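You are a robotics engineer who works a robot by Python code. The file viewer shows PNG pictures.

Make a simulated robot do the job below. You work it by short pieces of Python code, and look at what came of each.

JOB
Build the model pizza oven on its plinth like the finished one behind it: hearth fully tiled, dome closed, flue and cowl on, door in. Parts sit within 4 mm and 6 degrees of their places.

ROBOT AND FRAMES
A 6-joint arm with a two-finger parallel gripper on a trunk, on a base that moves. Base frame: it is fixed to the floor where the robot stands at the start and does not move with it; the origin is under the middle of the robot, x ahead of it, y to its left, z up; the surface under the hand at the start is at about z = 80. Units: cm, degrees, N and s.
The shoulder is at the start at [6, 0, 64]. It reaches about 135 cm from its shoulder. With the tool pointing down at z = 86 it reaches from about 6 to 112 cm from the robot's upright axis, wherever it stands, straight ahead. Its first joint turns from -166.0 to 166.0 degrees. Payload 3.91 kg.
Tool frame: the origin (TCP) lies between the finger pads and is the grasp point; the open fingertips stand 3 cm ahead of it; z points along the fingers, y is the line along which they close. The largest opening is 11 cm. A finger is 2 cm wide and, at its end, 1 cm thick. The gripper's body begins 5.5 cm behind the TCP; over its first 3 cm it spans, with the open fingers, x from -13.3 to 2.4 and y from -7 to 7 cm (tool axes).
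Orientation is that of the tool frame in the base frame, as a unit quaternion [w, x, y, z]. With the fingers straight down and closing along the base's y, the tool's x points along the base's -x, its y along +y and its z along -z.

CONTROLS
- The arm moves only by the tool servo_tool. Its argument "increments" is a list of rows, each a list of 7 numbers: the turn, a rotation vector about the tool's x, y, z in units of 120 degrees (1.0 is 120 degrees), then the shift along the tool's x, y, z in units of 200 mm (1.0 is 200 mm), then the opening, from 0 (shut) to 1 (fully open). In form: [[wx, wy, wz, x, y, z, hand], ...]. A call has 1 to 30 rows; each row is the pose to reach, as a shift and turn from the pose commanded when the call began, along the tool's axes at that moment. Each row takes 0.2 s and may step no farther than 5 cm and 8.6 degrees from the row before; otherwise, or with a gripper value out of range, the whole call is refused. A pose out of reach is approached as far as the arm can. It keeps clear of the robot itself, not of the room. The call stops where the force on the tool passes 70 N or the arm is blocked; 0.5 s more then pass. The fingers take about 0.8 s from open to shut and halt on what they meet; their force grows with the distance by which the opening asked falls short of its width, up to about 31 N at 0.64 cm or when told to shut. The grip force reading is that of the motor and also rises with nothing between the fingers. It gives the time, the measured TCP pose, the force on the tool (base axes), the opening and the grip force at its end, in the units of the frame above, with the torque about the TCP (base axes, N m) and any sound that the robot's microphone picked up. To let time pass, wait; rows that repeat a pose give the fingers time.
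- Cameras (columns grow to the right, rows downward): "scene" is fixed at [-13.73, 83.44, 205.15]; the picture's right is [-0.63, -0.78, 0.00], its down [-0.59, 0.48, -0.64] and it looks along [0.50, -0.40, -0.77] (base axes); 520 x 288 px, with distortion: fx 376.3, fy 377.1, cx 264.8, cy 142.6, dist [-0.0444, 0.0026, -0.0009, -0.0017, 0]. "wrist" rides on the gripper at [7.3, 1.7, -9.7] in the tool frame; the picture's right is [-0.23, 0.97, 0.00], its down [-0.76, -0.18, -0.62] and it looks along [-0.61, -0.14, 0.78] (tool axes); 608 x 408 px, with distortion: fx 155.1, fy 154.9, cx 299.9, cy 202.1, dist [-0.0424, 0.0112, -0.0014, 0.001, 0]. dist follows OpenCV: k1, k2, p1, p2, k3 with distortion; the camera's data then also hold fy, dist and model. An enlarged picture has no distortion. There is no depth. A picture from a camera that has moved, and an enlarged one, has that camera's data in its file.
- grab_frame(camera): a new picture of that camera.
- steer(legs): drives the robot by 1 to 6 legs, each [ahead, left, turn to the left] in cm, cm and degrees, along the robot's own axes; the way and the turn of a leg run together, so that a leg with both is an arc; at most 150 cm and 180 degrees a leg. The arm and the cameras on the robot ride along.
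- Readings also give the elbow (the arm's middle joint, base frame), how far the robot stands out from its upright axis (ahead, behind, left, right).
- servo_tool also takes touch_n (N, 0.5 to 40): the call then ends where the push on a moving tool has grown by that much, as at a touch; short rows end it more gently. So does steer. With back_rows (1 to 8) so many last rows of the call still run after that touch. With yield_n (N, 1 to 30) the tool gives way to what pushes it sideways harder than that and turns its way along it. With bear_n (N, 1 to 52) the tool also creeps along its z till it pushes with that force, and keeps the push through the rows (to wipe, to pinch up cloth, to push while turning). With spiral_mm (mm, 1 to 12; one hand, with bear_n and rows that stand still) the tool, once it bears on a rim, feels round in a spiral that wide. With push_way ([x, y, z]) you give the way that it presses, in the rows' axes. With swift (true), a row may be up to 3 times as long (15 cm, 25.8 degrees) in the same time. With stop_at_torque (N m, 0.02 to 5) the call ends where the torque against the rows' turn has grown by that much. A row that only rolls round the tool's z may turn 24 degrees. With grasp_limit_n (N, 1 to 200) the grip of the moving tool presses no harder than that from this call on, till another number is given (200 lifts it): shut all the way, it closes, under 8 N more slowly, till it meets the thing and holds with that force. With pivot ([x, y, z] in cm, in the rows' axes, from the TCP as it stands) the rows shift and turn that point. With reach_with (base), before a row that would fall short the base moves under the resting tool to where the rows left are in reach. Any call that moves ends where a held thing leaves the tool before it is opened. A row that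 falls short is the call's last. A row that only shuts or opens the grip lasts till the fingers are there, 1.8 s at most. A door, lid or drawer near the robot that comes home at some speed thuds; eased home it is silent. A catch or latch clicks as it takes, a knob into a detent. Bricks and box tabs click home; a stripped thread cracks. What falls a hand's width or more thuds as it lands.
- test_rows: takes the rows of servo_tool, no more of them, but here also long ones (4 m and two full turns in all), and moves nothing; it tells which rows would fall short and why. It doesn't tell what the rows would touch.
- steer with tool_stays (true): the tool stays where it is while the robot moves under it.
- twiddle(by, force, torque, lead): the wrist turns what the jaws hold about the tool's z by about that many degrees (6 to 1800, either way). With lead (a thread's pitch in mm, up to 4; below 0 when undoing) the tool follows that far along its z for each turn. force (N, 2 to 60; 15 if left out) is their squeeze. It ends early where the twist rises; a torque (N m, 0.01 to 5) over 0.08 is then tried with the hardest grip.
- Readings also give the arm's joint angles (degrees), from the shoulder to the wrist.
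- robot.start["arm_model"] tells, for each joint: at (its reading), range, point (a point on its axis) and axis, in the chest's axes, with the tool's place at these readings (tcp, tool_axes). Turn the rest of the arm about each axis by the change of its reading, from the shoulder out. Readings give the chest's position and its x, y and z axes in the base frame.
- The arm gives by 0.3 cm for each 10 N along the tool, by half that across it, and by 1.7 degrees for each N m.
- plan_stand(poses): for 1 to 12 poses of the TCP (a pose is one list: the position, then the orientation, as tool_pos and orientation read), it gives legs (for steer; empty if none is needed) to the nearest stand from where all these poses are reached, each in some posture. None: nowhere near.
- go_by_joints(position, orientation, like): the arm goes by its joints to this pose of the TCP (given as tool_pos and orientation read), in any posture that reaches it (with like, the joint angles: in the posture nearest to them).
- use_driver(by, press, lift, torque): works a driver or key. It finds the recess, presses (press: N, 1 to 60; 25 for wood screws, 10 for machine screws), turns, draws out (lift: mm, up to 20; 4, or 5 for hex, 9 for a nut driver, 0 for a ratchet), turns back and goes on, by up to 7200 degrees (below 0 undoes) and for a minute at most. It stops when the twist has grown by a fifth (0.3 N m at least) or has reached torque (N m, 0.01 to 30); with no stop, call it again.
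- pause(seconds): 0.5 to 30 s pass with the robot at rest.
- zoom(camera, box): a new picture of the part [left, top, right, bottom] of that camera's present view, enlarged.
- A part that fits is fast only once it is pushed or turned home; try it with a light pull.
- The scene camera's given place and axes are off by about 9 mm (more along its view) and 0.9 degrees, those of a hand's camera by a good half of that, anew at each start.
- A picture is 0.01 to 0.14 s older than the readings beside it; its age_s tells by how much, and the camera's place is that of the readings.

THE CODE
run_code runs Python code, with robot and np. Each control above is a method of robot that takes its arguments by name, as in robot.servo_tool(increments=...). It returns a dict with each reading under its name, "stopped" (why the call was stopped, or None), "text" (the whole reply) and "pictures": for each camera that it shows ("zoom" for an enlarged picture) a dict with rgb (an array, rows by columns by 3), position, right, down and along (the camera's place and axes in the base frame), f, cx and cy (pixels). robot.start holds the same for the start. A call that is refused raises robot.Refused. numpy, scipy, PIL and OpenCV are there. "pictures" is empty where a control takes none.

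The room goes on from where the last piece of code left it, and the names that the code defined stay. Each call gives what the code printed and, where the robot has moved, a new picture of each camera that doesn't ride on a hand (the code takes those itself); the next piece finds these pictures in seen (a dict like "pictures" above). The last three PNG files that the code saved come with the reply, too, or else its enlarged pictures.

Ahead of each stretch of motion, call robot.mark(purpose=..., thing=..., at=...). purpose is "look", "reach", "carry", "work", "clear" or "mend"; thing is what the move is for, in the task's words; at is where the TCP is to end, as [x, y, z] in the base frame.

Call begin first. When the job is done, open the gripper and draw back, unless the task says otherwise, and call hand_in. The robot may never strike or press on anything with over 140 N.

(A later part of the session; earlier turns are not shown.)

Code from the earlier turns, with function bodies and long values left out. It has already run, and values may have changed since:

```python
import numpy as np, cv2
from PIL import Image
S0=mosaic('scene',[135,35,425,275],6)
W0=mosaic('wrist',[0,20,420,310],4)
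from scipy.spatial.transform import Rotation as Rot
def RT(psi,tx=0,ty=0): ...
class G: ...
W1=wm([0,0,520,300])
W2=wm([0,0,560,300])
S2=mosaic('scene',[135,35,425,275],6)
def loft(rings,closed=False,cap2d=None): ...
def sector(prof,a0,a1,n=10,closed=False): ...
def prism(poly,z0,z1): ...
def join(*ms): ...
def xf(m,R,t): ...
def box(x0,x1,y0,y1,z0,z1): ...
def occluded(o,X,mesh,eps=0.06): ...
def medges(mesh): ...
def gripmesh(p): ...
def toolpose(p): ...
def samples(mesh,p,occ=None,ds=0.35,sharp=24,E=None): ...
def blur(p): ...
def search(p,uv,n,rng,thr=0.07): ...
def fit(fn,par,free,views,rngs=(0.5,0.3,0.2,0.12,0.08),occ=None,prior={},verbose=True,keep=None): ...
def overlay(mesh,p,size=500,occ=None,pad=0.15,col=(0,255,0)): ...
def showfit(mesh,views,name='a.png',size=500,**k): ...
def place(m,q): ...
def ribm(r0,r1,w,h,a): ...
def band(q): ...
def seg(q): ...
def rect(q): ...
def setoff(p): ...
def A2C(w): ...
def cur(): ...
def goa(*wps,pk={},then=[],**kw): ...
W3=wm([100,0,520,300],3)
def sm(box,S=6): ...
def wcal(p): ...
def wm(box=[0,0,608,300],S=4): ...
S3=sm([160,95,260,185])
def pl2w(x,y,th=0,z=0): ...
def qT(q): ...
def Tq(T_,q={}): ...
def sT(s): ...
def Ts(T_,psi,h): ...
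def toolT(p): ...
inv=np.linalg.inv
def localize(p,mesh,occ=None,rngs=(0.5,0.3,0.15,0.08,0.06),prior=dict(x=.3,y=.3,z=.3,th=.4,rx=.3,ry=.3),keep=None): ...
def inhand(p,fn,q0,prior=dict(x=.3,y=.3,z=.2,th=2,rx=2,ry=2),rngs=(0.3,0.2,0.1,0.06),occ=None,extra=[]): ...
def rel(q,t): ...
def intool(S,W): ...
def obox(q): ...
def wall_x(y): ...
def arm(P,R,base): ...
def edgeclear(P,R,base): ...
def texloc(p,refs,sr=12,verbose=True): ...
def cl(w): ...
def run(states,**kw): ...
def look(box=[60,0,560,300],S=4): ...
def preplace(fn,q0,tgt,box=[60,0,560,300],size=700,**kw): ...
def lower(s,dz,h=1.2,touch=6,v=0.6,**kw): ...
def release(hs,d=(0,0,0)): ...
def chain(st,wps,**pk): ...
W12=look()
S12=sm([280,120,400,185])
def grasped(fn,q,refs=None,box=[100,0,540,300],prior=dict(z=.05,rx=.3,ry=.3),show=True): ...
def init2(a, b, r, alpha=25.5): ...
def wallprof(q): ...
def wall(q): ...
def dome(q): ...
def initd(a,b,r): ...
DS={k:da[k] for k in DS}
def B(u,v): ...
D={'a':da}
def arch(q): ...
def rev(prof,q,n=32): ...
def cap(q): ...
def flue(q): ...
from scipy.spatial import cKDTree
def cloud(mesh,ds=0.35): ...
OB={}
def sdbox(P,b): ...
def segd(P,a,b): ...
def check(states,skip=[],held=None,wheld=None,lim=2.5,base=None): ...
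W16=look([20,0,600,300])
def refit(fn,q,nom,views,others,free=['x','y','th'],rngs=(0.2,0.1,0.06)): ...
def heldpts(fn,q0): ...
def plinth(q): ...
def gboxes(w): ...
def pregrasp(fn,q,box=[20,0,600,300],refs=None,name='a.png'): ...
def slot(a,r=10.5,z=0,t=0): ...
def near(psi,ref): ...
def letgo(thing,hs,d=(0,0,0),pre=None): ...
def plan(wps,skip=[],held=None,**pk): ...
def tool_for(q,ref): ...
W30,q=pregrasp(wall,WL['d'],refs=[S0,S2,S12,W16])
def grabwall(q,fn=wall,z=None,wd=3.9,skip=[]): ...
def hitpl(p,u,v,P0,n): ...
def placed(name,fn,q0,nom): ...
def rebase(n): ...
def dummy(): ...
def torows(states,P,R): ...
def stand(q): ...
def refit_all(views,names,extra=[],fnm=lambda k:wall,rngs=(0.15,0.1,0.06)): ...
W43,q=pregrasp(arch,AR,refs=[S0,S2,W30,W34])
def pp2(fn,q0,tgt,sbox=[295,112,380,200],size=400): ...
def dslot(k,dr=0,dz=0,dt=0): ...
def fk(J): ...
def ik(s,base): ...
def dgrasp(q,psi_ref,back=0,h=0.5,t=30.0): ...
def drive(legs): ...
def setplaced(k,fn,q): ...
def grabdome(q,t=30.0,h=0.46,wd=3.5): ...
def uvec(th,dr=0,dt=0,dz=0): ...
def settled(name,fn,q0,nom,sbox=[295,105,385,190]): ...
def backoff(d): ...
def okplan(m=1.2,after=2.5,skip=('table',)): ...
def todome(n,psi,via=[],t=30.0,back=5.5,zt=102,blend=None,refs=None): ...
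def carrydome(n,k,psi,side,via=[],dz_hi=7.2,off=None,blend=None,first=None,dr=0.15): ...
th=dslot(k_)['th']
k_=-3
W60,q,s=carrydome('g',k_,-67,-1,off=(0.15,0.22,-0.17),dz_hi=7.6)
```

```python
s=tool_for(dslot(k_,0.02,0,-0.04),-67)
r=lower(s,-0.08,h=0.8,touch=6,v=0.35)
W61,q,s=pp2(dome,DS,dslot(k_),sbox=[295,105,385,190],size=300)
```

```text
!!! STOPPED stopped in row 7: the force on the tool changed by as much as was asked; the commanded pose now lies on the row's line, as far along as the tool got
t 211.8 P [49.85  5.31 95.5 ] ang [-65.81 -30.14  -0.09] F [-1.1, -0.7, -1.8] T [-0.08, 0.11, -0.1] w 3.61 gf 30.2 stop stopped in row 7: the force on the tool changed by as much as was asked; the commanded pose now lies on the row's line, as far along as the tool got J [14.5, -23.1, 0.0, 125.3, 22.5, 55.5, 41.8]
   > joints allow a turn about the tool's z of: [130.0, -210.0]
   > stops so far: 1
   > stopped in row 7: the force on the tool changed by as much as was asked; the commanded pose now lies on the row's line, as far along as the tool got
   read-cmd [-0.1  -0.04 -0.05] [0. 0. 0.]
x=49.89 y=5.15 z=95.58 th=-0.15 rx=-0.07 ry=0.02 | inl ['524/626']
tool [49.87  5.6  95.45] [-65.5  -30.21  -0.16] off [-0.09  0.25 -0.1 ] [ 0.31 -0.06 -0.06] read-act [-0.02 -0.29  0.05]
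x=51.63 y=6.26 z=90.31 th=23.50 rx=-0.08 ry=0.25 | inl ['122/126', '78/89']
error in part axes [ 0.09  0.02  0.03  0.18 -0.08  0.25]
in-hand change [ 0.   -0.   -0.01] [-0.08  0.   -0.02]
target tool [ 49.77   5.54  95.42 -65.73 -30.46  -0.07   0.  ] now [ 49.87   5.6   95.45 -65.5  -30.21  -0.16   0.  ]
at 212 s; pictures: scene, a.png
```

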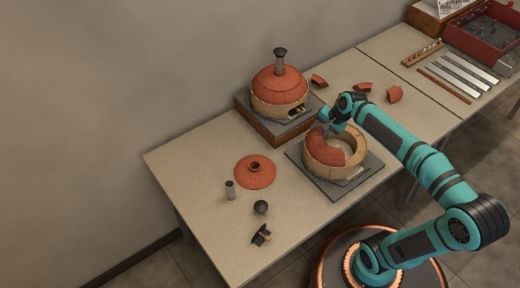

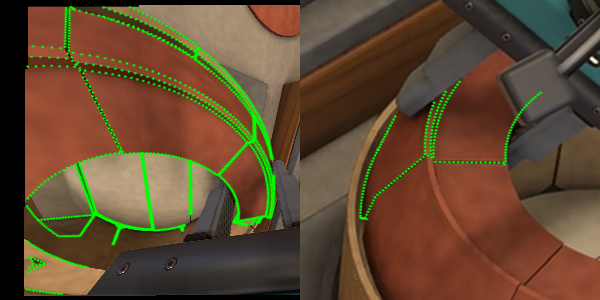

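```python
def fixC(p):
    C=G.hist[-1][0]; G.C[:2]=C[:2]; G.C[3:6]=C[3:6]; p['C']=G.C.copy(); setoff(p)
fixC(W61)
th=dslot(k_)['th']
letgo('dome segment',[0.3,0.38,0.46],d=uvec(th,-0.04,0.0,0.0))
W62=settled('d-3',dome,DS,dslot(k_))
g=dgrasp(D['c'],-173,t=27.5); b0=backoff(7.5); b0[6]=0.48
g2=dgrasp(D['c'],-173,3.3,t=27.5)+[0,0,2.4,0,0,0,0]; g1=g2+[-2.5,-2.5,4,4,0,0,0]
st=plan([b0,(56,-20,103,-120,-28,0,0.5),g1,g2],blend=[3,8,2],wmax=8.2)
print(robot.test_rows(increments=torows(st[:30],G.C[:3],RT(*G.C[3:6])))['text'])
print(np.array([ik(s_,G.base)[6] for s_ in st[-8:]]))
b=check([A2C(x) for x in(g2,dgrasp(D['c'],-173,2.4,0.47,27.5),dgrasp(D['c'],-173,0,0.45,27.5))],lim=3.5)
```

```text
t 213.8 P [49.76  5.55 95.38] ang [-65.71 -30.01  -0.09] F [0.1, -0.7, 0.1] T [-0.01, -0.03, -0.03] w 5.05 gf 0.0 stop None J [14.4, -23.0, 0.0, 125.3, 22.4, 55.5, 42.1]
   > mean force: [-0.15, 0.05, -0.5]
   > joints allow a turn about the tool's z of: [130.0, -210.0]
   > stops so far: 1
   read-cmd [-0.11  0.01 -0.17] [-0.1   0.28  0.04]
x=49.80 y=5.42 z=95.18 th=-0.11 rx=-0.05 ry=0.10 | inl ['508/603']
tool [49.9   5.71 95.37] [-65.51 -30.02  -0.05] off [ 0.03  0.17 -0.18] [0.1  0.26 0.08] read-act [-0.14 -0.16  0.01]
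x=51.61 y=6.28 z=90.31 th=23.70 rx=-0.25 ry=-0.08 | inl ['129/134', '108/115']
error in part axes [ 0.08  0.04  0.02  0.38 -0.25 -0.08]
18 rows; near: p_d-3-fing 0.69@0.0, p_d-2-fing 1.22@0.5, dome_c-fing 1.75@17.0, p_wall0-fing 2.26@0.0, p_wall1-fing 2.26@0.0, model-body 2.34@17.0
every row is in reach
[102.34 114.67 126.84 138.   148.08 157.31 163.28 165.19]
3 rows; near: dome_c-fing 0.36@0.5, table-hand 0.43@2.0, model-arm 1.76@2.0, model-body 2.19@0.5, model-box 3.06@1.0
at 214 s; pictures: scene, a.png
```

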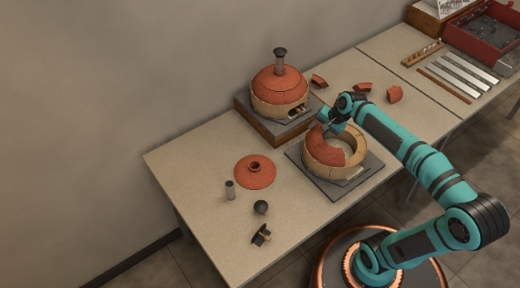

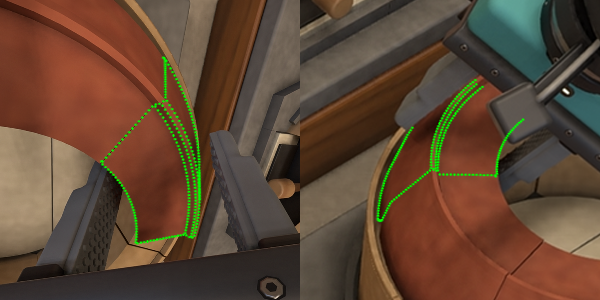

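```python
def wristframe(P,R,base):
    sh,el,w=arm(P,R,base); f=(w-el)/np.linalg.norm(w-el); ax=np.cross(f,R[:,2]); ax/=np.linalg.norm(ax); return w,np.c_[f,np.cross(ax,f),ax]
def wh(q):
    m=join(sector([(0.1,-q['l']),(q['r'],-q['l']),(q['r'],q['l']),(0.1,q['l'])],0,360,24,True),box(-22,-5,-q['a'],q['a'],-q['b'],q['b']))
    return xf(m,q['F'],q['w'])
ims=[]
for S_,W_ in((S0,W0),(S2,W2),(S3,W3)):
    Rt,Pt=toolpose(W_); w,F=wristframe(Pt,Rt,(0.2,0)); ims.append(overlay(wh(dict(r=4.0,l=4.0,a=3.8,b=3.5,F=F,w=w)),S_,500))
Image.fromarray(np.hstack(ims)).save('a.png')
for s_ in (g2,dgrasp(D['c'],-173,2.4,0.47,27.5),g):
    w,F=wristframe(s_[:3],RT(*s_[3:6]),G.base); P=cloud(wh(dict(r=4.3,l=4.5,a=4.2,b=4,F=F,w=w))); print(cKDTree(OB['model']).query(P)[0].min())
```

```text
3.9949488711782593
2.4814566954552464
2.2262711205022105
at 214 s; pictures: a.png
```

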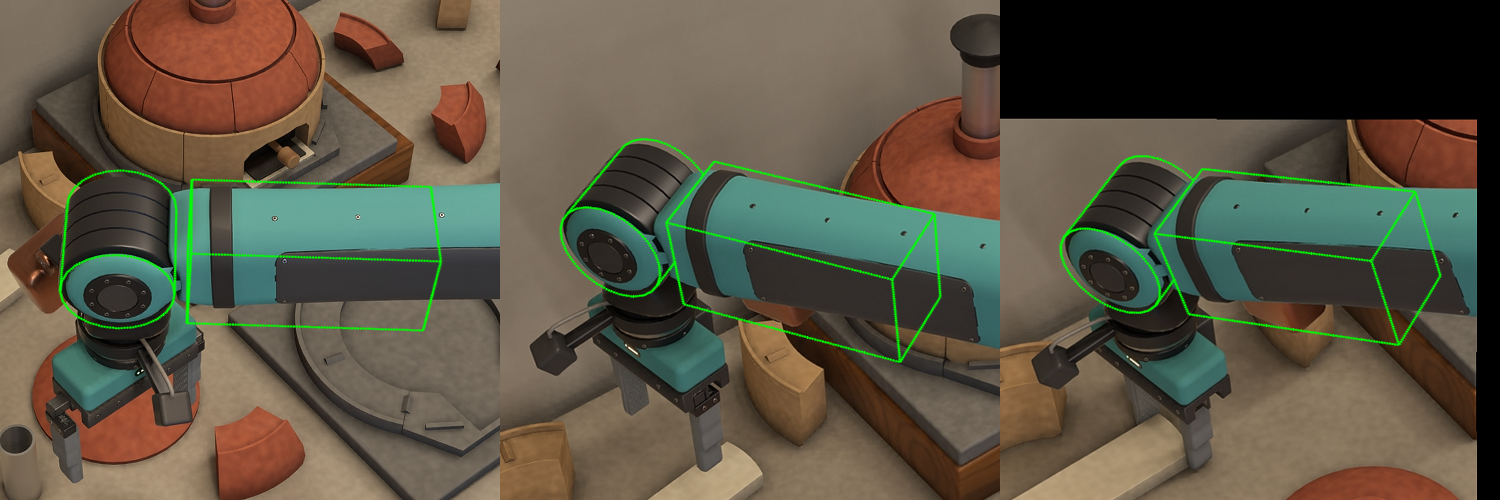

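```python
robot.mark(purpose='reach',thing='dome segment',at=[float(v) for v in g[:3]])
r=run(st)
W63,q=pregrasp(dome,D['c'],refs=[S0,S2,W30,W43])
```

```text
t 218.4 P [ 80.17 -22.96  89.95] ang [-172.89  -27.7    -0.1 ] F [-0.4, -0.4, -0.2] T [-0.01, -0.02, 0.02] w 5.45 gf 0.0 stop None J [17.9, 17.6, 0.0, 88.2, -27.8, 64.4, 165.0]
   > joints allow a turn about the tool's z of: [0.0, -330.0]
   > stops so far: 1
   read-cmd [ 0.2   0.02 -0.45] [ 0.22  0.05 -0.02]
tex 303 302 corr [-0.34  0.14  0.14  0.12 -0.04  0.1 ] tool [ 79.85 -22.7   90.08] [-172.93  -27.49   -0.17] read-act [ 0.32 -0.26 -0.13]
x=80.35 y=-25.73 th=-82.97 | inl ['162/171']
moved [ 0.   -0.02  0.04]
at 218 s; pictures: scene, a.png
```

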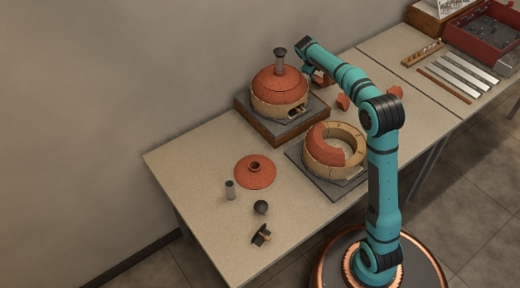

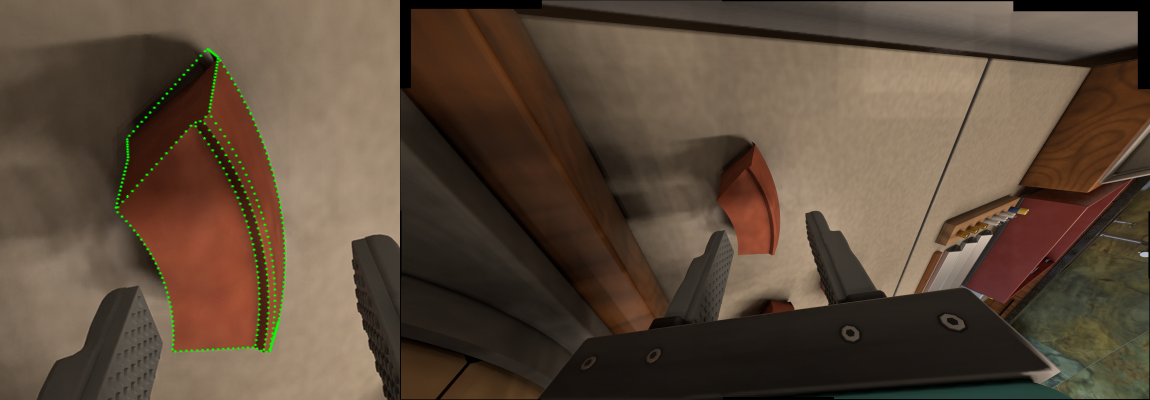

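```python
g=dgrasp(q,-173,0,0.45,27.5); g1=dgrasp(q,-173,3.2,0.53,27.5)
st=plan([g1,g],vmax=1.6,blend=0.5)
assert min(v[0] for v in G.b.values())>0.35
st=np.vstack([st]+[np.r_[st[-1][:6],x] for x in cl(3.7)]); r=run(st)
H0=inv(sT(g))@qT(q)
W64,q=grasped(dome,q,prior=dict(z=.1,rx=1.5,ry=2.5)); del OB['dome_c']
D_=inv(H0)@G.H; print('vs plan',D_[:3,3],Rot.from_matrix(D_[:3,:3]).as_rotvec(degrees=True))
```

```text
7 rows; near: table-hand 0.43@6.0, dome_c-fing 0.56@6.0, model-arm 1.78@6.0, model-body 1.94@1.5
t 221.3 P [ 80.45 -24.51  85.01] ang [-172.89  -27.7    -0.1 ] F [0.0, 0.7, 0.4] T [0.02, -0.01, 0.03] w 3.7 gf 30.7 stop None J [19.0, 19.4, 0.0, 91.0, -28.9, 59.8, 166.6]
   > mean force: [-0.23, 0.18, 0.07]
   > joints allow a turn about the tool's z of: [0.0, -340.0]
   > stops so far: 1
   read-cmd [ 0.16  0.1  -0.2 ] [ 0.26  0.07 -0.19]
x=80.45 y=-25.87 z=79.98 th=-83.02 rx=0.05 ry=0.31 | inl ['148/159']
H [ 0.09 -0.89  5.07] [-0.    1.   -0.    0.88  0.    0.47  0.47 -0.   -0.88]
vs plan [ 0.15  0.09 -0.16] [ 0.05  0.31 -0.05]
at 221 s; pictures: scene, g.png
```

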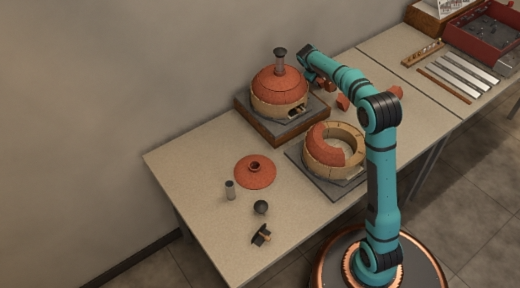

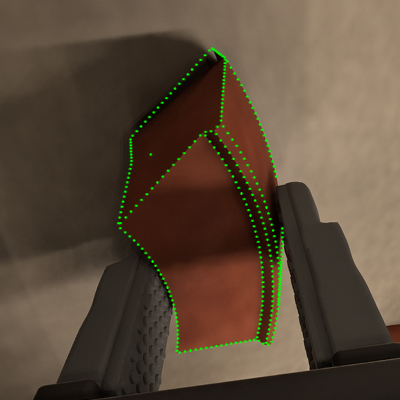

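```python
k_=-4; G.off=np.array([-0.05,0.25,-0.15]); c=cur()
f0=c+[-0.5,-2.0,10,2,0,0,0]; f0[6]=0
W65,q,s=carrydome('c',k_,-118,-1,first=[f0],via=[(60,-18,102,-135,-28,0,0)],blend=[4,8,2,1],dz_hi=6.5)
```

```text
16 rows; near: p_d-3-held 0.74@15.0, table-hand 0.88@0.0, p_wall-1-held 0.93@15.0, p_wall0-held 0.97@15.0, model-arm 1.79@0.0, p_d-3-fing 2.09@15.0
t 225.3 P [49.53 -1.68 96.73] ang [-118.12  -27.7    -0.15] F [0.8, -0.4, -2.0] T [0.02, 0.01, -0.02] w 3.7 gf 30.6 stop None J [11.6, -23.0, 0.0, 123.6, -9.6, 53.0, 110.4]
   > joints allow a turn about the tool's z of: [60.0, -280.0]
   > stops so far: 1
   read-cmd [-0.16  0.09 -0.01] [-0.08  0.11 -0.09]
x=49.56 y=-1.70 z=96.67 th=-0.20 rx=-0.08 ry=0.01 | inl ['633/721']
tool [49.5  -1.46 96.6 ] [-117.98  -27.75   -0.08] off [-0.19  0.31 -0.13] [ 0.06  0.06 -0.03] read-act [ 0.03 -0.22  0.13]
x=50.93 y=-2.12 z=91.71 th=-28.02 rx=-0.01 ry=0.07 | inl ['140/147']
in-hand change [-0.    0.    0.01] [0.02 0.01 0.04]
error in part axes [-0.01 -0.61  1.42  0.09 -0.01  0.07]
target tool [  49.79   -0.92   95.18 -118.07  -27.82   -0.08    0.  ] now [  49.5    -1.46   96.6  -117.98  -27.75   -0.08    0.  ]
at 225 s; pictures: scene, a.png
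```

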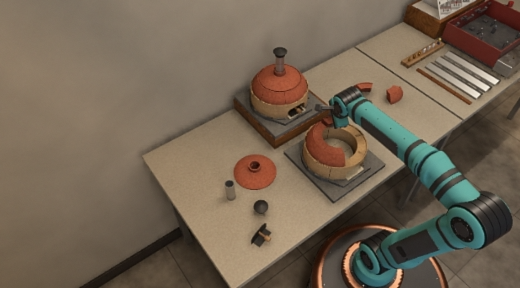

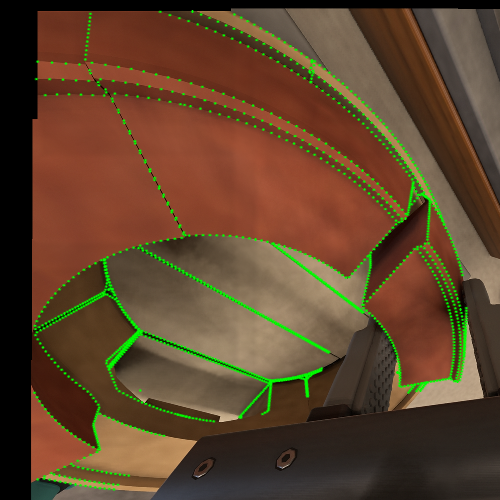

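```python
s=tool_for(dslot(k_,-0.02,0,0.02),-118)
r=lower(s,-0.06,h=0.8,touch=6,v=0.35)
W66,q,s=pp2(dome,DS,dslot(k_),sbox=[295,105,385,190],size=300)
if r['stopped']: fixC(W66)
```

```text
!!! STOPPED stopped in row 7: the force on the tool changed by as much as was asked; the commanded pose now lies on the row's line, as far along as the tool got
t 227.3 P [50.   -1.13 95.75] ang [-118.18  -28.     -0.32] F [0.4, -0.3, -0.8] T [-0.04, 0.0, -0.06] w 3.7 gf 30.3 stop stopped in row 7: the force on the tool changed by as much as was asked; the commanded pose now lies on the row's line, as far along as the tool got J [10.6, -22.5, 0.0, 124.3, -10.6, 51.8, 112.1]
   > joints allow a turn about the tool's z of: [60.0, -280.0]
   > stops so far: 1
   > stopped in row 7: the force on the tool changed by as much as was asked; the commanded pose now lies on the row's line, as far along as the tool got
   read-cmd [-0.19  0.31 -0.13] [0. 0. 0.]
x=50.05 y=-1.24 z=95.76 th=-0.19 rx=0.12 ry=0.05 | inl ['544/654']
tool [49.98 -0.99 95.66] [-118.05  -28.05   -0.27] off [-0.21  0.45 -0.22] [ 0.12 -0.05  0.05] read-act [ 0.02 -0.14  0.09]
x=51.42 y=-1.68 z=90.78 th=-28.21 rx=-0.18 ry=-0.14 | inl ['132/135', '70/77']
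error in part axes [ 0.21  0.01  0.49 -0.1  -0.18 -0.14]
in-hand change [-0.01  0.    0.  ] [-0.    0.08 -0.03]
target tool [  49.79   -0.93   95.17 -118.04  -27.91   -0.07    0.  ] now [  49.98   -0.99   95.66 -118.05  -28.05   -0.27    0.  ]
at 227 s; pictures: scene, a.png
```

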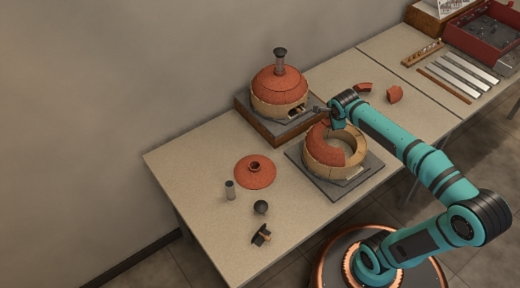

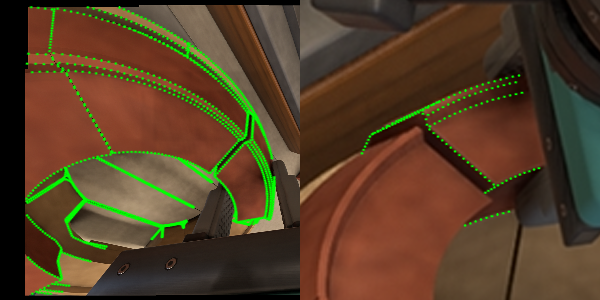

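```python
th=dslot(k_)['th']; c=cur()
a1=c.copy(); a1[:3]+=uvec(th,-0.17,0,0.06); a2=a1.copy(); a2[2]=s[2]-0.04
r=goa(a1,a2,pk=dict(vmax=0.2,blend=0.05),touch_n=6)
W67,q,s=pp2(dome,DS,dslot(k_),sbox=[295,105,385,190],size=300)
if r['stopped']: fixC(W67)
```

```text
t 228.8 P [49.95 -0.99 95.14] ang [-118.21  -27.81   -0.19] F [-0.4, 0.8, -0.4] T [0.06, -0.04, -0.01] w 3.7 gf 30.1 stop None J [10.5, -22.6, 0.0, 124.8, -10.7, 51.4, 112.3]
   > joints allow a turn about the tool's z of: [60.0, -280.0]
   > stops so far: 1
   read-cmd [ 0.13  0.14 -0.21] [-0.08  0.07 -0.14]
x=50.04 y=-1.02 z=95.09 th=-0.18 rx=0.03 ry=-0.04 | inl ['510/626']
tool [49.84 -0.87 95.19] [-118.04  -27.93   -0.26] off [ 0.02  0.26 -0.16] [ 0.09 -0.05 -0.21] read-act [ 0.11 -0.12 -0.05]
x=51.30 y=-1.50 z=90.35 th=-28.03 rx=0.23 ry=-0.12 | inl ['126/129', '65/73']
error in part axes [ 0.01  0.12  0.06  0.08  0.23 -0.12]
in-hand change [-0.01  0.06  0.04] [ 0.39 -0.1   0.16]
target tool [  49.8    -0.96   95.13 -118.    -27.81   -0.52    0.  ] now [  49.84   -0.87   95.19 -118.04  -27.93   -0.26    0.  ]
at 229 s; pictures: scene, a.png
```

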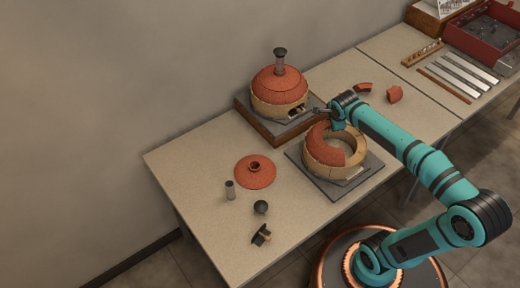

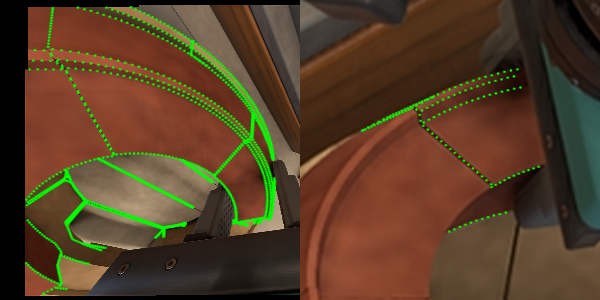

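```python
letgo('dome segment',[0.3,0.38,0.46],d=uvec(th,0.0,-0.03,0.0))
W68=settled('d-4',dome,DS,dslot(k_))
for dz in(0,4,7.2): print(ik(dgrasp(dslot(-5,0.3,dz,-1),-170),G.base))
print(ik(dgrasp(dslot(-5),-170),G.base),ik(dgrasp(D['b'],-124),G.base))
```

```text
t 230.0 P [49.97 -1.13 95.1 ] ang [-118.25  -27.77   -0.02] F [0.3, 0.2, 0.6] T [0.01, -0.02, 0.01] w 5.04 gf 0.2 stop None J [10.8, -22.5, 0.0, 124.8, -10.3, 51.5, 111.9]
   > mean force: [0.12, 0.53, -0.14]
   > joints allow a turn about the tool's z of: [60.0, -280.0]
   > stops so far: 1
   read-cmd [ 0.16  0.03 -0.25] [-0.12  0.11  0.03]
x=50.02 y=-1.16 z=95.07 th=-0.16 rx=-0.00 ry=-0.07 | inl ['524/625']
tool [49.85 -1.   95.16] [-118.15  -27.77   -0.03] off [ 0.04  0.16 -0.19] [-0.03  0.12  0.02] read-act [ 0.12 -0.13 -0.06]
x=51.23 y=-1.57 z=90.31 th=-28.10 rx=0.35 ry=0.04 | inl ['134/138', '62/67']
error in part axes [-0.01  0.02  0.03  0.01  0.35  0.04]
[  7.94 -22.74   0.   125.05 -30.37  70.13 170.23]
[  7.93 -23.14   0.   121.12 -29.66  73.88 167.96]
[  7.93 -23.23   0.   117.84 -29.23  76.82 166.26]
[  7.   -21.84   0.   124.45 -30.5   70.33 171.24] [ 42.     7.24   0.   107.83   7.2   35.31  76.88]
at 230 s; pictures: scene, a.png
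```

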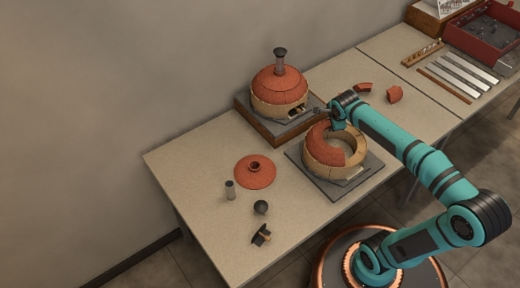

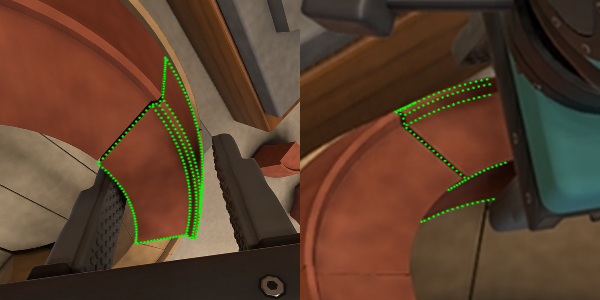

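```python
W69,q=todome('d',-59,via=[(56,-15,104,-85,5,0,0.5)],refs=[S0,S2,S12,W30,W43,W16])
```

```text
15 rows; near: p_d-4-fing 0.61@0.0, p_d-3-fing 1.55@0.0, p_wall-1-fing 2.09@0.0, p_wall0-fing 2.12@0.0, model-cam 2.29@14.0, dome_d-fing 2.45@14.0
t 233.9 P [ 66.4 -22.3  90. ] ang [-58.86  30.06   0.21] F [-0.2, -0.4, -0.9] T [0.01, -0.02, 0.02] w 5.39 gf 0.0 stop None J [21.5, 15.5, 0.0, 91.6, -23.3, 92.0, 40.6]
   > joints allow a turn about the tool's z of: [130.0, -210.0]
   > stops so far: 1
   read-cmd [ 0.12 -0.03 -0.28] [0.39 0.18 0.23]
tex 722 715 corr [-0.04  0.18  0.12 -0.04  0.16 -0.05] tool [ 66.29 -22.12  90.12] [-58.94  30.07   0.24] read-act [ 0.11 -0.18 -0.12]
x=62.48 y=-24.41 th=-149.20 | inl ['172/175']
moved [ 0.02 -0.01  0.07]
at 234 s; pictures: scene, a.png
```

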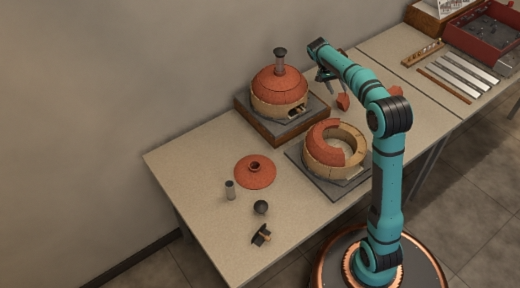

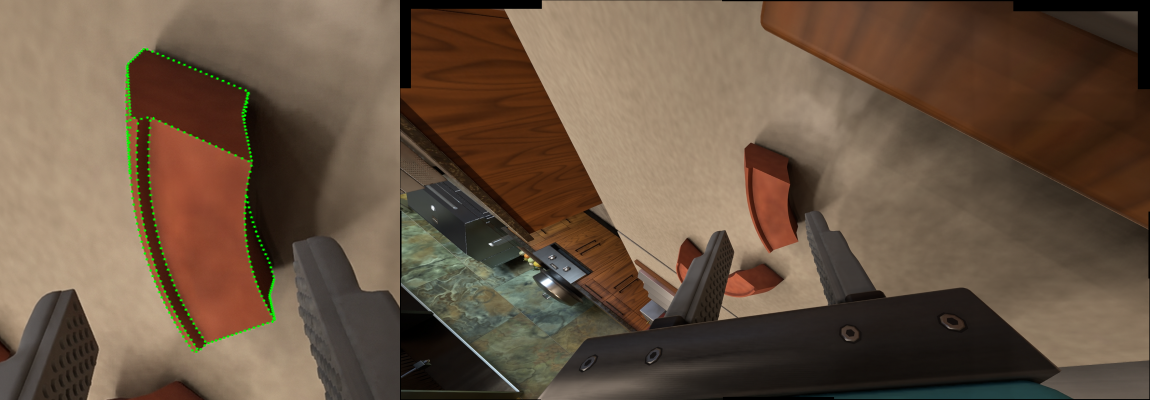

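```python
W70,q=grabdome(q,wd=3.6); del OB['dome_d']
assert abs(G.w-3.65)<0.2
k_=-5; G.off=np.array([0.0,0.2,-0.15]); c=cur()
f0=c+[-2.5,-1,13,5,0,0,0]; f0[6]=0
W71,q,s=carrydome('d',k_,10,-1,first=[f0],blend=[4,2,1],dz_hi=7.0)
```

```text
6 rows; near: dome_d-fing 0.75@5.0, table-hand 0.76@5.0, model-cam 2.29@2.5
t 236.4 P [ 64.14 -23.74  85.33] ang [-59.3   29.97   0.15] F [0.0, 1.7, -0.7] T [0.0, 0.03, -0.03] w 3.63 gf 30.4 stop None J [23.1, 15.1, 0.0, 97.2, -23.8, 86.5, 41.6]
   > mean force: [0.17, 0.41, -0.14]
   > joints allow a turn about the tool's z of: [130.0, -210.0]
   > stops so far: 1
   read-cmd [ 0.17 -0.06 -0.15] [0.21 0.16 0.41]
x=62.38 y=-24.54 z=80.09 th=-148.88 rx=0.15 ry=0.17 | inl ['129/131']
H [-0.05  0.98  5.47] [-0.01 -1.    0.   -0.86  0.   -0.5   0.5  -0.01 -0.86]
vs plan [ 0.15  0.05 -0.05] [0.15 0.17 0.32]
15 rows; near: p_d-4-held 0.69@14.0, p_wall-2-held 0.93@14.0, p_wall-1-held 0.95@14.0, table-hand 1.12@0.0, p_d-4-fing 1.94@14.0
t 240.4 P [44.17 -4.78 96.87] ang [10.32 29.89  0.38] F [-0.4, 0.1, -2.1] T [0.05, -0.01, 0.02] w 3.63 gf 30.6 stop None J [7.5, -22.1, 0.0, 123.0, -30.0, 71.9, -10.1]
   > joints allow a turn about the tool's z of: [180.0, -160.0]
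   > stops so far: 1
   read-cmd [ 0.18  0.02 -0.19] [ 0.09 -0.29  0.21]
x=44.22 y=-4.95 z=96.88 th=-0.03 rx=0.04 ry=0.13 | inl ['621/820']
tool [44.21 -4.54 96.92] [10.21 30.02  0.11] off [ 0.22  0.26 -0.14] [-0.02 -0.15 -0.07] read-act [-0.04 -0.24 -0.05]
x=44.58 y=-6.39 z=91.69 th=-79.48 rx=0.05 ry=0.21 | inl ['134/135']
in-hand change [-0. -0.  0.] [-0.01  0.06  0.05]
error in part axes [ 0.12 -0.37  1.41  0.06  0.05  0.21]
target tool [44.56 -4.34 95.5  10.18 30.23  0.17  0.  ] now [44.21 -4.54 96.92 10.21 30.02  0.11  0.  ]
at 240 s; pictures: scene, g.png, a.png
```

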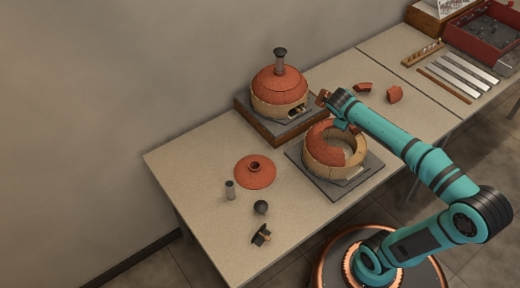

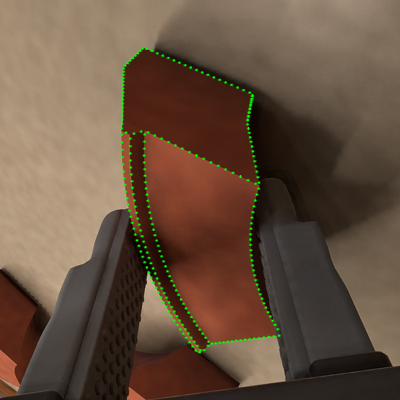

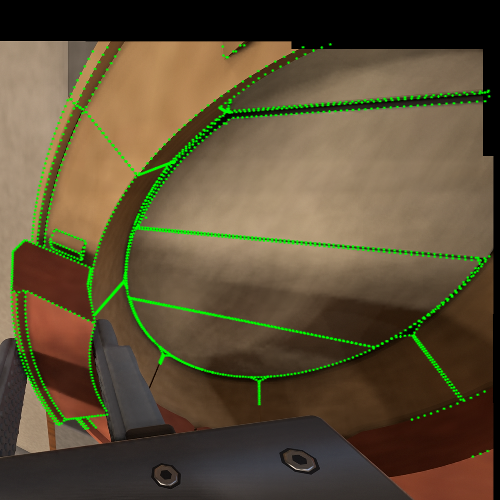

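```python
s=tool_for(dslot(k_,-0.02,0,0.0),10)
r=lower(s,-0.06,h=0.8,touch=6,v=0.35)
W72,q,s=pp2(dome,DS,dslot(k_),sbox=[295,105,385,190],size=300)
if r['stopped']: fixC(W72)
```

```text
t 242.1 P [44.46 -4.51 95.66] ang [10.23 30.25  0.03] F [-1.5, 0.7, -2.4] T [0.08, 0.02, 0.0] w 3.62 gf 30.4 stop None J [7.1, -21.7, 0.0, 124.3, -30.6, 70.4, -8.6]
   > joints allow a turn about the tool's z of: [180.0, -160.0]
   > stops so far: 1
   read-cmd [0.13 0.06 0.08] [ 0.03 -0.13 -0.2 ]
x=44.46 y=-4.74 z=95.65 th=0.00 rx=0.23 ry=0.16 | inl ['546/735']
tool [44.5  -4.31 95.54] [10.09 30.4  -0.12] off [ 0.16  0.26 -0.04] [-0.11  0.02 -0.35] read-act [-0.04 -0.2   0.12]
x=44.87 y=-6.19 z=90.33 th=-79.63 rx=0.12 ry=-0.06 | inl ['133/135', '59/103']
error in part axes [-0.02 -0.05  0.04 -0.09  0.12 -0.06]
in-hand change [-0.   -0.02 -0.  ] [-0.12  0.11 -0.15]
target tool [44.56 -4.33 95.5  10.25 30.34  0.03  0.  ] now [44.5  -4.31 95.54 10.09 30.4  -0.12  0.  ]
at 242 s; pictures: scene, a.png
```

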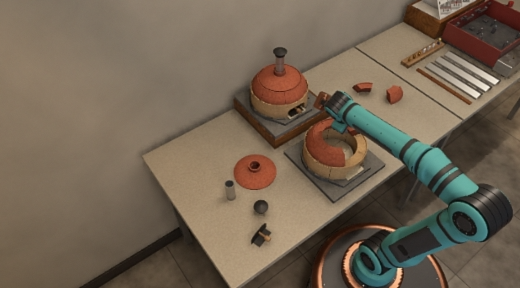

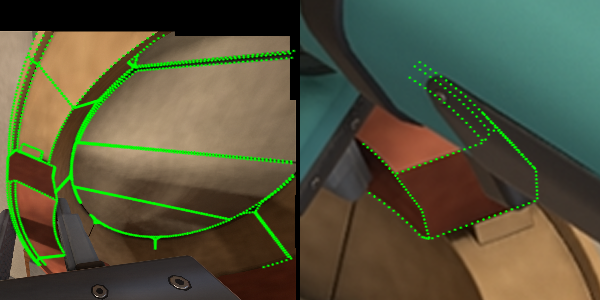

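```python
th=dslot(k_)['th']
letgo('dome segment',[0.3,0.38,0.46],d=uvec(th,0.0,0.02,-0.03))
W73=settled('d-5',dome,DS,dslot(k_))
assert abs(G.placed['d-5']['x']-dslot(k_)['x'])<0.25
W74,q=todome('b',56,via=[(52,-22,103,32,30,0,0.5)],refs=[S0,S2,S12,W30,W43,W16])
```

```text
t 243.5 P [44.54 -4.63 95.42] ang [10.15 30.49  0.15] F [-0.1, -0.1, 0.7] T [0.02, 0.01, 0.04] w 5.02 gf 0.0 stop None J [7.0, -21.7, 0.0, 124.5, -30.9, 70.4, -8.4]
   > mean force: [0.41, 0.14, 0.42]
   > joints allow a turn about the tool's z of: [180.0, -160.0]
   > stops so far: 1
   read-cmd [ 0.19 -0.06 -0.13] [-0.04  0.11 -0.08]
x=44.58 y=-4.81 z=95.52 th=0.12 rx=0.18 ry=0.04 | inl ['503/689']
tool [44.51 -4.33 95.42] [10.16 30.62  0.09] off [ 0.16  0.24 -0.14] [-0.03  0.24 -0.14] read-act [ 0.03 -0.3   0.  ]
x=44.88 y=-6.18 z=90.31 th=-79.56 rx=0.06 ry=-0.13 | inl ['151/157', '66/105']
error in part axes [-0.03 -0.04  0.02 -0.02  0.06 -0.13]
15 rows; near: p_d-5-fing 0.67@0.0, p_d-4-fing 1.46@0.0, p_wall-1-fing 2.41@0.0, p_wall-2-fing 2.41@0.0, dome_b-fing 2.45@14.0
t 247.4 P [ 59.85 -36.85  90.09] ang [56.15 29.8   0.01] F [0.3, 0.6, 1.4] T [-0.04, 0.0, -0.01] w 5.43 gf 0.1 stop None J [42.5, 3.4, 0.0, 106.9, 6.9, 40.2, -102.8]
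   > joints allow a turn about the tool's z of: [270.0, -70.0]
   > stops so far: 1
   read-cmd [ 0.16  0.03 -0.13] [-0.2   0.04 -0.13]
tex 310 310 corr [-0.12  0.32  0.03 -0.06 -0.02 -0.01] tool [ 59.76 -36.49  90.17] [56.09 29.86 -0.1 ] read-act [ 0.09 -0.36 -0.08]
x=63.60 y=-39.13 th=-33.78 | inl ['171/176']
moved [ 0.01  0.   -0.11]
at 247 s; pictures: scene, a.png
```

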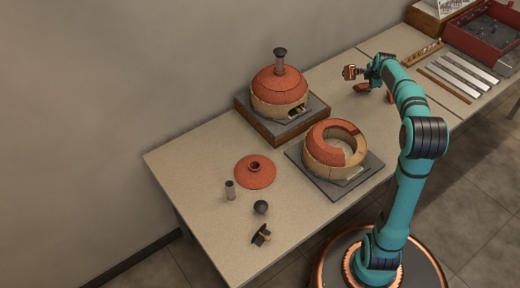

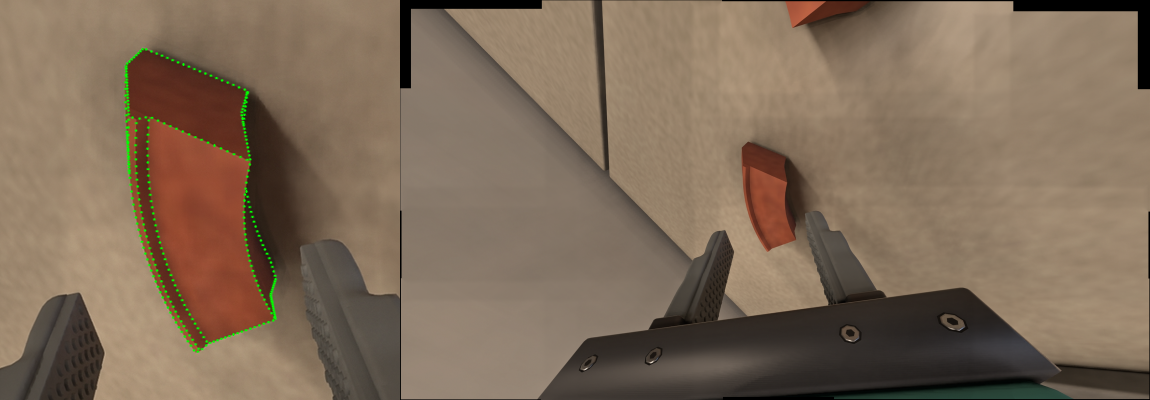

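```python
W75,q=grabdome(q,wd=3.6); del OB['dome_b']
assert abs(G.w-3.65)<0.2
k_=-6; G.off=np.array([0.1,0.25,-0.14]); c=cur()
f0=c+[-1,1,14,-8,0,0,0]; f0[6]=0
W76,q,s=carrydome('b',k_,-41,-1,first=[f0],blend=[5,2,1],dz_hi=7.2)
```

```text
6 rows; near: dome_b-fing 0.73@5.0, table-hand 0.76@5.0
t 249.7 P [ 62.14 -38.64  85.1 ] ang [56.01 29.62 -0.14] F [-1.0, 0.8, 0.0] T [-0.02, -0.01, 0.02] w 3.66 gf 30.4 stop None J [42.1, 7.6, 0.0, 107.4, 7.3, 35.8, -103.2]
   > mean force: [0.19, 0.4, 0.4]
   > joints allow a turn about the tool's z of: [270.0, -70.0]
   > stops so far: 1
   read-cmd [ 0.07 -0.09 -0.27] [-0.47 -0.27 -0.38]
x=63.65 y=-39.16 z=80.28 th=-33.63 rx=-0.02 ry=-0.38 | inl ['130/130']
H [-0.    0.96  5.26] [-0.   -1.   -0.   -0.87  0.   -0.49  0.49 -0.   -0.87]
vs plan [0.06 0.   0.14] [-0.02 -0.38  0.15]
18 rows; near: p_d-5-held 0.63@17.0, p_arch-held 0.93@17.0, p_wall-2-held 0.95@17.0, table-hand 1.02@0.0, p_d-5-fing 1.86@17.0
t 254.3 P [38.07 -2.9  96.68] ang [-40.88  29.59  -0.27] F [0.6, 0.6, -1.4] T [0.01, 0.01, 0.02] w 3.66 gf 30.0 stop None J [7.6, -19.8, 0.0, 121.6, -24.6, 94.8, 34.7]
   > joints allow a turn about the tool's z of: [130.0, -200.0]
   > stops so far: 1
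   read-cmd [ 0.17 -0.11 -0.19] [ 0.25 -0.03 -0.25]
x=38.21 y=-3.02 z=96.77 th=0.30 rx=0.11 ry=0.31 | inl ['582/671']
tool [37.96 -2.57 96.68] [-41.35  29.53  -0.5 ] off [ 0.06  0.22 -0.19] [-0.23 -0.09 -0.48] read-act [ 0.11 -0.33 -0.  ]
x=36.85 y=-3.91 z=91.64 th=-130.72 rx=0.45 ry=0.17 | inl ['124/130']
in-hand change [-0.02  0.01  0.01] [0.03 0.09 0.24]
error in part axes [ 0.17 -0.56  1.35  0.25  0.45  0.17]
target tool [ 38.54  -2.83  95.33 -41.35  29.7    0.01   0.  ] now [ 37.96  -2.57  96.68 -41.35  29.53  -0.5    0.  ]
at 254 s; pictures: scene, g.png, a.png
```

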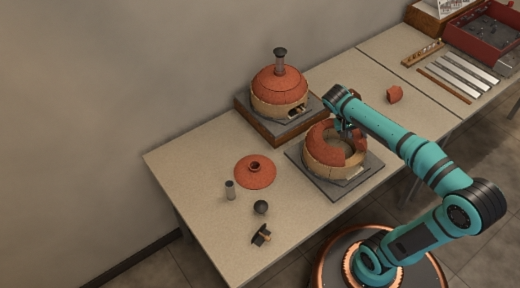

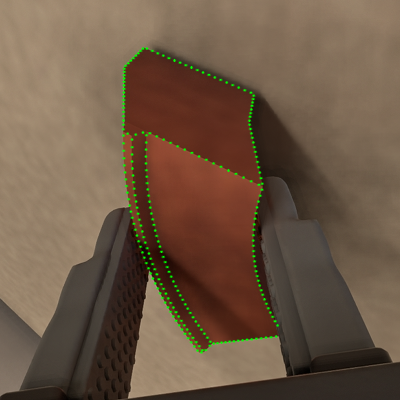

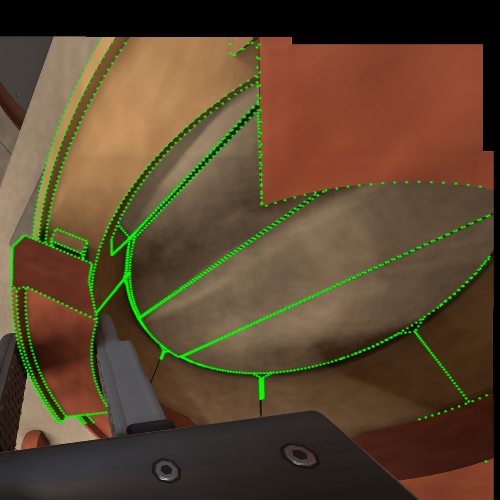

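```python
s=tool_for(dslot(k_,-0.01,0,0.02),-41)
r=lower(s,-0.06,h=0.8,touch=6,v=0.35)
W77,q,s=pp2(dome,DS,dslot(k_),sbox=[295,105,385,190],size=300)
if r['stopped']: fixC(W77)
```

```text
!!! STOPPED stopped in row 7: the force on the tool changed by as much as was asked; the commanded pose now lies on the row's line, as far along as the tool got
t 256.2 P [38.5  -3.11 95.78] ang [-41.07  29.61   0.43] F [-0.7, -0.5, -1.4] T [0.09, -0.05, -0.02] w 3.64 gf 29.8 stop stopped in row 7: the force on the tool changed by as much as was asked; the commanded pose now lies on the row's line, as far along as the tool got J [8.2, -18.8, 0.0, 121.9, -24.3, 93.9, 34.9]
   > joints allow a turn about the tool's z of: [130.0, -200.0]
   > stops so far: 1
   > stopped in row 7: the force on the tool changed by as much as was asked; the commanded pose now lies on the row's line, as far along as the tool got
   read-cmd [ 0.06  0.22 -0.19] [0. 0. 0.]
x=38.47 y=-3.25 z=95.72 th=-0.12 rx=0.24 ry=0.12 | inl ['532/629']
tool [38.59 -2.93 95.74] [-41.18  29.63   0.23] off [ 0.16  0.4  -0.23] [-0.11  0.02 -0.2 ] read-act [-0.09 -0.18  0.04]
x=37.44 y=-4.23 z=90.71 th=-130.78 rx=-0.05 ry=0.08 | inl ['128/130', '118/123']
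error in part axes [ 0.03  0.09  0.43  0.18 -0.05  0.08]
in-hand change [-0.01  0.    0.01] [0.13 0.   0.13]
target tool [ 38.55  -2.84  95.31 -41.39  29.71   0.17   0.  ] now [ 38.59  -2.93  95.74 -41.18  29.63   0.23   0.  ]
at 256 s; pictures: scene, a.png
```

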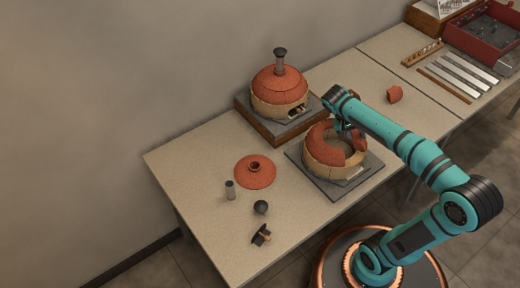

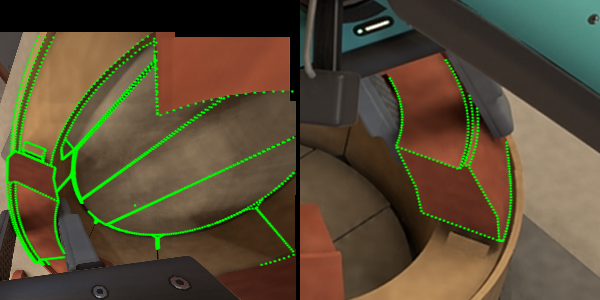

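```python
FN=lambda k: arch if k=='arch' else (dome if k[0]=='d' else wall)
refit_all([W77,G.S],['d-5','d-4','d-1','arch','wall-2'],extra=[dome(q),gripmesh(W77)],fnm=FN)
th=dslot(k_)['th']; c=cur()
a1=c.copy(); a1[:3]+=uvec(th,-0.09,-0.06,0.05); a2=a1.copy(); a2[2]=s[2]-0.04
r=goa(a1,a2,pk=dict(vmax=0.2,blend=0.05),touch_n=6)
W78,q,s=pp2(dome,DS,dslot(k_),sbox=[295,105,385,190],size=300)
if r['stopped']: fixC(W78)
```

```text
d-5 error in part axes [ 0.07 -0.12  0.   -1.36  0.    0.  ]
d-4 error in part axes [0.03 0.14 0.   0.71 0.   0.  ]
d-1 error in part axes [ 0.04 -0.07  0.   -0.16  0.    0.  ]
arch error in part axes [-0.06  0.03  0.    0.15  0.    0.  ]
wall-2 error in part axes [0.01 0.1  0.   1.03 0.   0.  ]
t 257.6 P [38.74 -2.92 95.45] ang [-41.24  29.73   0.34] F [-0.4, 0.4, -1.2] T [-0.09, -0.05, -0.02] w 3.64 gf 30.0 stop None J [7.9, -18.7, 0.0, 122.3, -24.3, 93.6, 35.4]
   > joints allow a turn about the tool's z of: [130.0, -200.0]
   > stops so far: 1
   read-cmd [ 0.22  0.03 -0.05] [-0.13 -0.06 -0.15]
x=38.78 y=-3.05 z=95.52 th=-0.09 rx=0.07 ry=0.01 | inl ['527/600']
tool [38.68 -2.76 95.34] [-41.29  29.77   0.06] off [ 0.16  0.19 -0.16] [-0.17 -0.02 -0.43] read-act [ 0.06 -0.16  0.11]
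x=37.51 y=-4.09 z=90.30 th=-130.92 rx=0.05 ry=-0.03 | inl ['129/130', '113/121']
error in part axes [-0.13  0.06  0.01  0.05  0.05 -0.03]
in-hand change [ 0.02 -0.   -0.02] [-0.05  0.03 -0.11]
target tool [ 38.56  -2.82  95.33 -41.31  29.74   0.11   0.  ] now [ 38.68  -2.76  95.34 -41.29  29.77   0.06   0.  ]
at 258 s; pictures: scene, a.png
```

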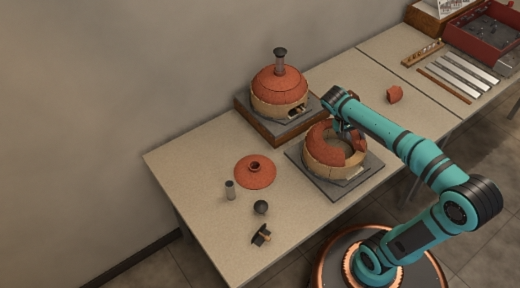

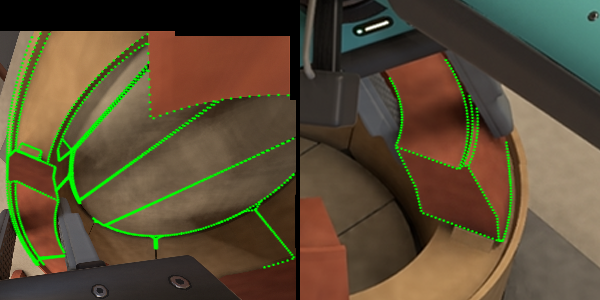

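```python
setplaced('d-5',dome,dslot(-5,-0.02,0,0.02)); setplaced('d-4',dome,dslot(-4,0,0,0.04)); setplaced('wall-2',wall,slot(-720/7,10.48,0,0.0))
letgo('dome segment',[0,0.3,0.38,0.46],d=uvec(th,0.08,0.0,0.02))
W79=settled('d-6',dome,DS,dslot(k_))
W80,q=todome('e',-90,via=[(48,-24,103,-65,30,0,0.5)],refs=[S0,S2,S12,W30,W43,W16])
S80=sm([295,105,385,190])
for it in range(2): refit_all([S80],['d-1','d-2','d-3','d-4','d-5','d-6'],fnm=FN,rngs=(0.12,0.08,0.06))
Image.fromarray(np.hstack([overlay(join(*G.built),S80,520,pad=0.02),cv2.resize(S80['rgb'],(520,520))])).save('b.png')
```

```text
t 259.3 P [38.67 -3.03 95.39] ang [-40.89  29.69   0.7 ] F [-0.8, -0.9, 0.1] T [0.02, -0.02, 0.01] w 5.08 gf 0.1 stop None J [8.1, -18.7, 0.0, 122.3, -24.3, 93.7, 35.1]
   > mean force: [0.11, 0.02, -0.38]
   > joints allow a turn about the tool's z of: [130.0, -200.0]
   > stops so far: 1
   read-cmd [ 0.21 -0.02 -0.13] [ 0.23 -0.1   0.21]
x=38.64 y=-3.12 z=95.38 th=-0.06 rx=0.15 ry=-0.07 | inl ['520/579']
tool [38.63 -2.84 95.34] [-40.91  29.78   0.49] off [ 0.17  0.17 -0.18] [ 0.21 -0.01 -0.  ] read-act [ 0.04 -0.19  0.05]
x=37.47 y=-4.10 z=90.29 th=-130.56 rx=0.18 ry=-0.05 | inl ['148/152', '143/153']
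error in part axes [-0.09  0.02  0.    0.41  0.18 -0.05]
17 rows; near: p_d-6-fing 0.71@0.0, p_d-5-fing 1.28@0.0, p_wall-2-fing 2.32@0.0, p_arch-fing 2.35@0.0, dome_e-fing 2.45@16.0
t 263.0 P [ 54.66 -46.47  90.06] ang [-89.79  30.08   0.14] F [0.3, 0.4, 0.4] T [0.02, 0.0, -0.04] w 5.48 gf 0.1 stop None J [43.8, 22.6, 0.0, 81.3, -20.5, 98.0, 47.1]
   > joints allow a turn about the tool's z of: [120.0, -220.0]
   > stops so far: 1
   read-cmd [ 0.12  0.04 -0.21] [0.08 0.06 0.14]
tex 449 445 corr [-0.08  0.39  0.03 -0.03  0.11  0.05] tool [ 54.6  -46.05  90.09] [-89.72  30.23  -0.  ] read-act [ 0.06 -0.42 -0.03]
x=50.22 y=-46.35 th=-179.58 | inl ['171/175']
moved [0.01 0.02 0.09]
d-1 error in part axes [ 0.03 -0.06  0.   -0.08  0.    0.  ]
d-2 error in part axes [0.   0.01 0.   0.45 0.   0.  ]
d-3 error in part axes [0.09 0.01 0.   0.47 0.   0.  ]
d-4 error in part axes [0.04 0.14 0.   1.1  0.   0.  ]
d-5 error in part axes [ 0.03  0.03  0.   -0.01  0.    0.  ]
d-6 error in part axes [-0.09 -0.    0.    0.27  0.    0.  ]
d-1 error in part axes [ 0.03 -0.06  0.   -0.1   0.    0.  ]
d-2 error in part axes [0.   0.01 0.   0.44 0.   0.  ]
d-3 error in part axes [ 0.09 -0.02  0.    0.26  0.    0.  ]
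d-4 error in part axes [0.04 0.15 0.   1.09 0.   0.  ]
d-5 error in part axes [0.03 0.08 0.   0.26 0.   0.  ]
d-6 error in part axes [-0.09 -0.    0.    0.27  0.    0.  ]
at 263 s; pictures: scene, a.png, b.png
```

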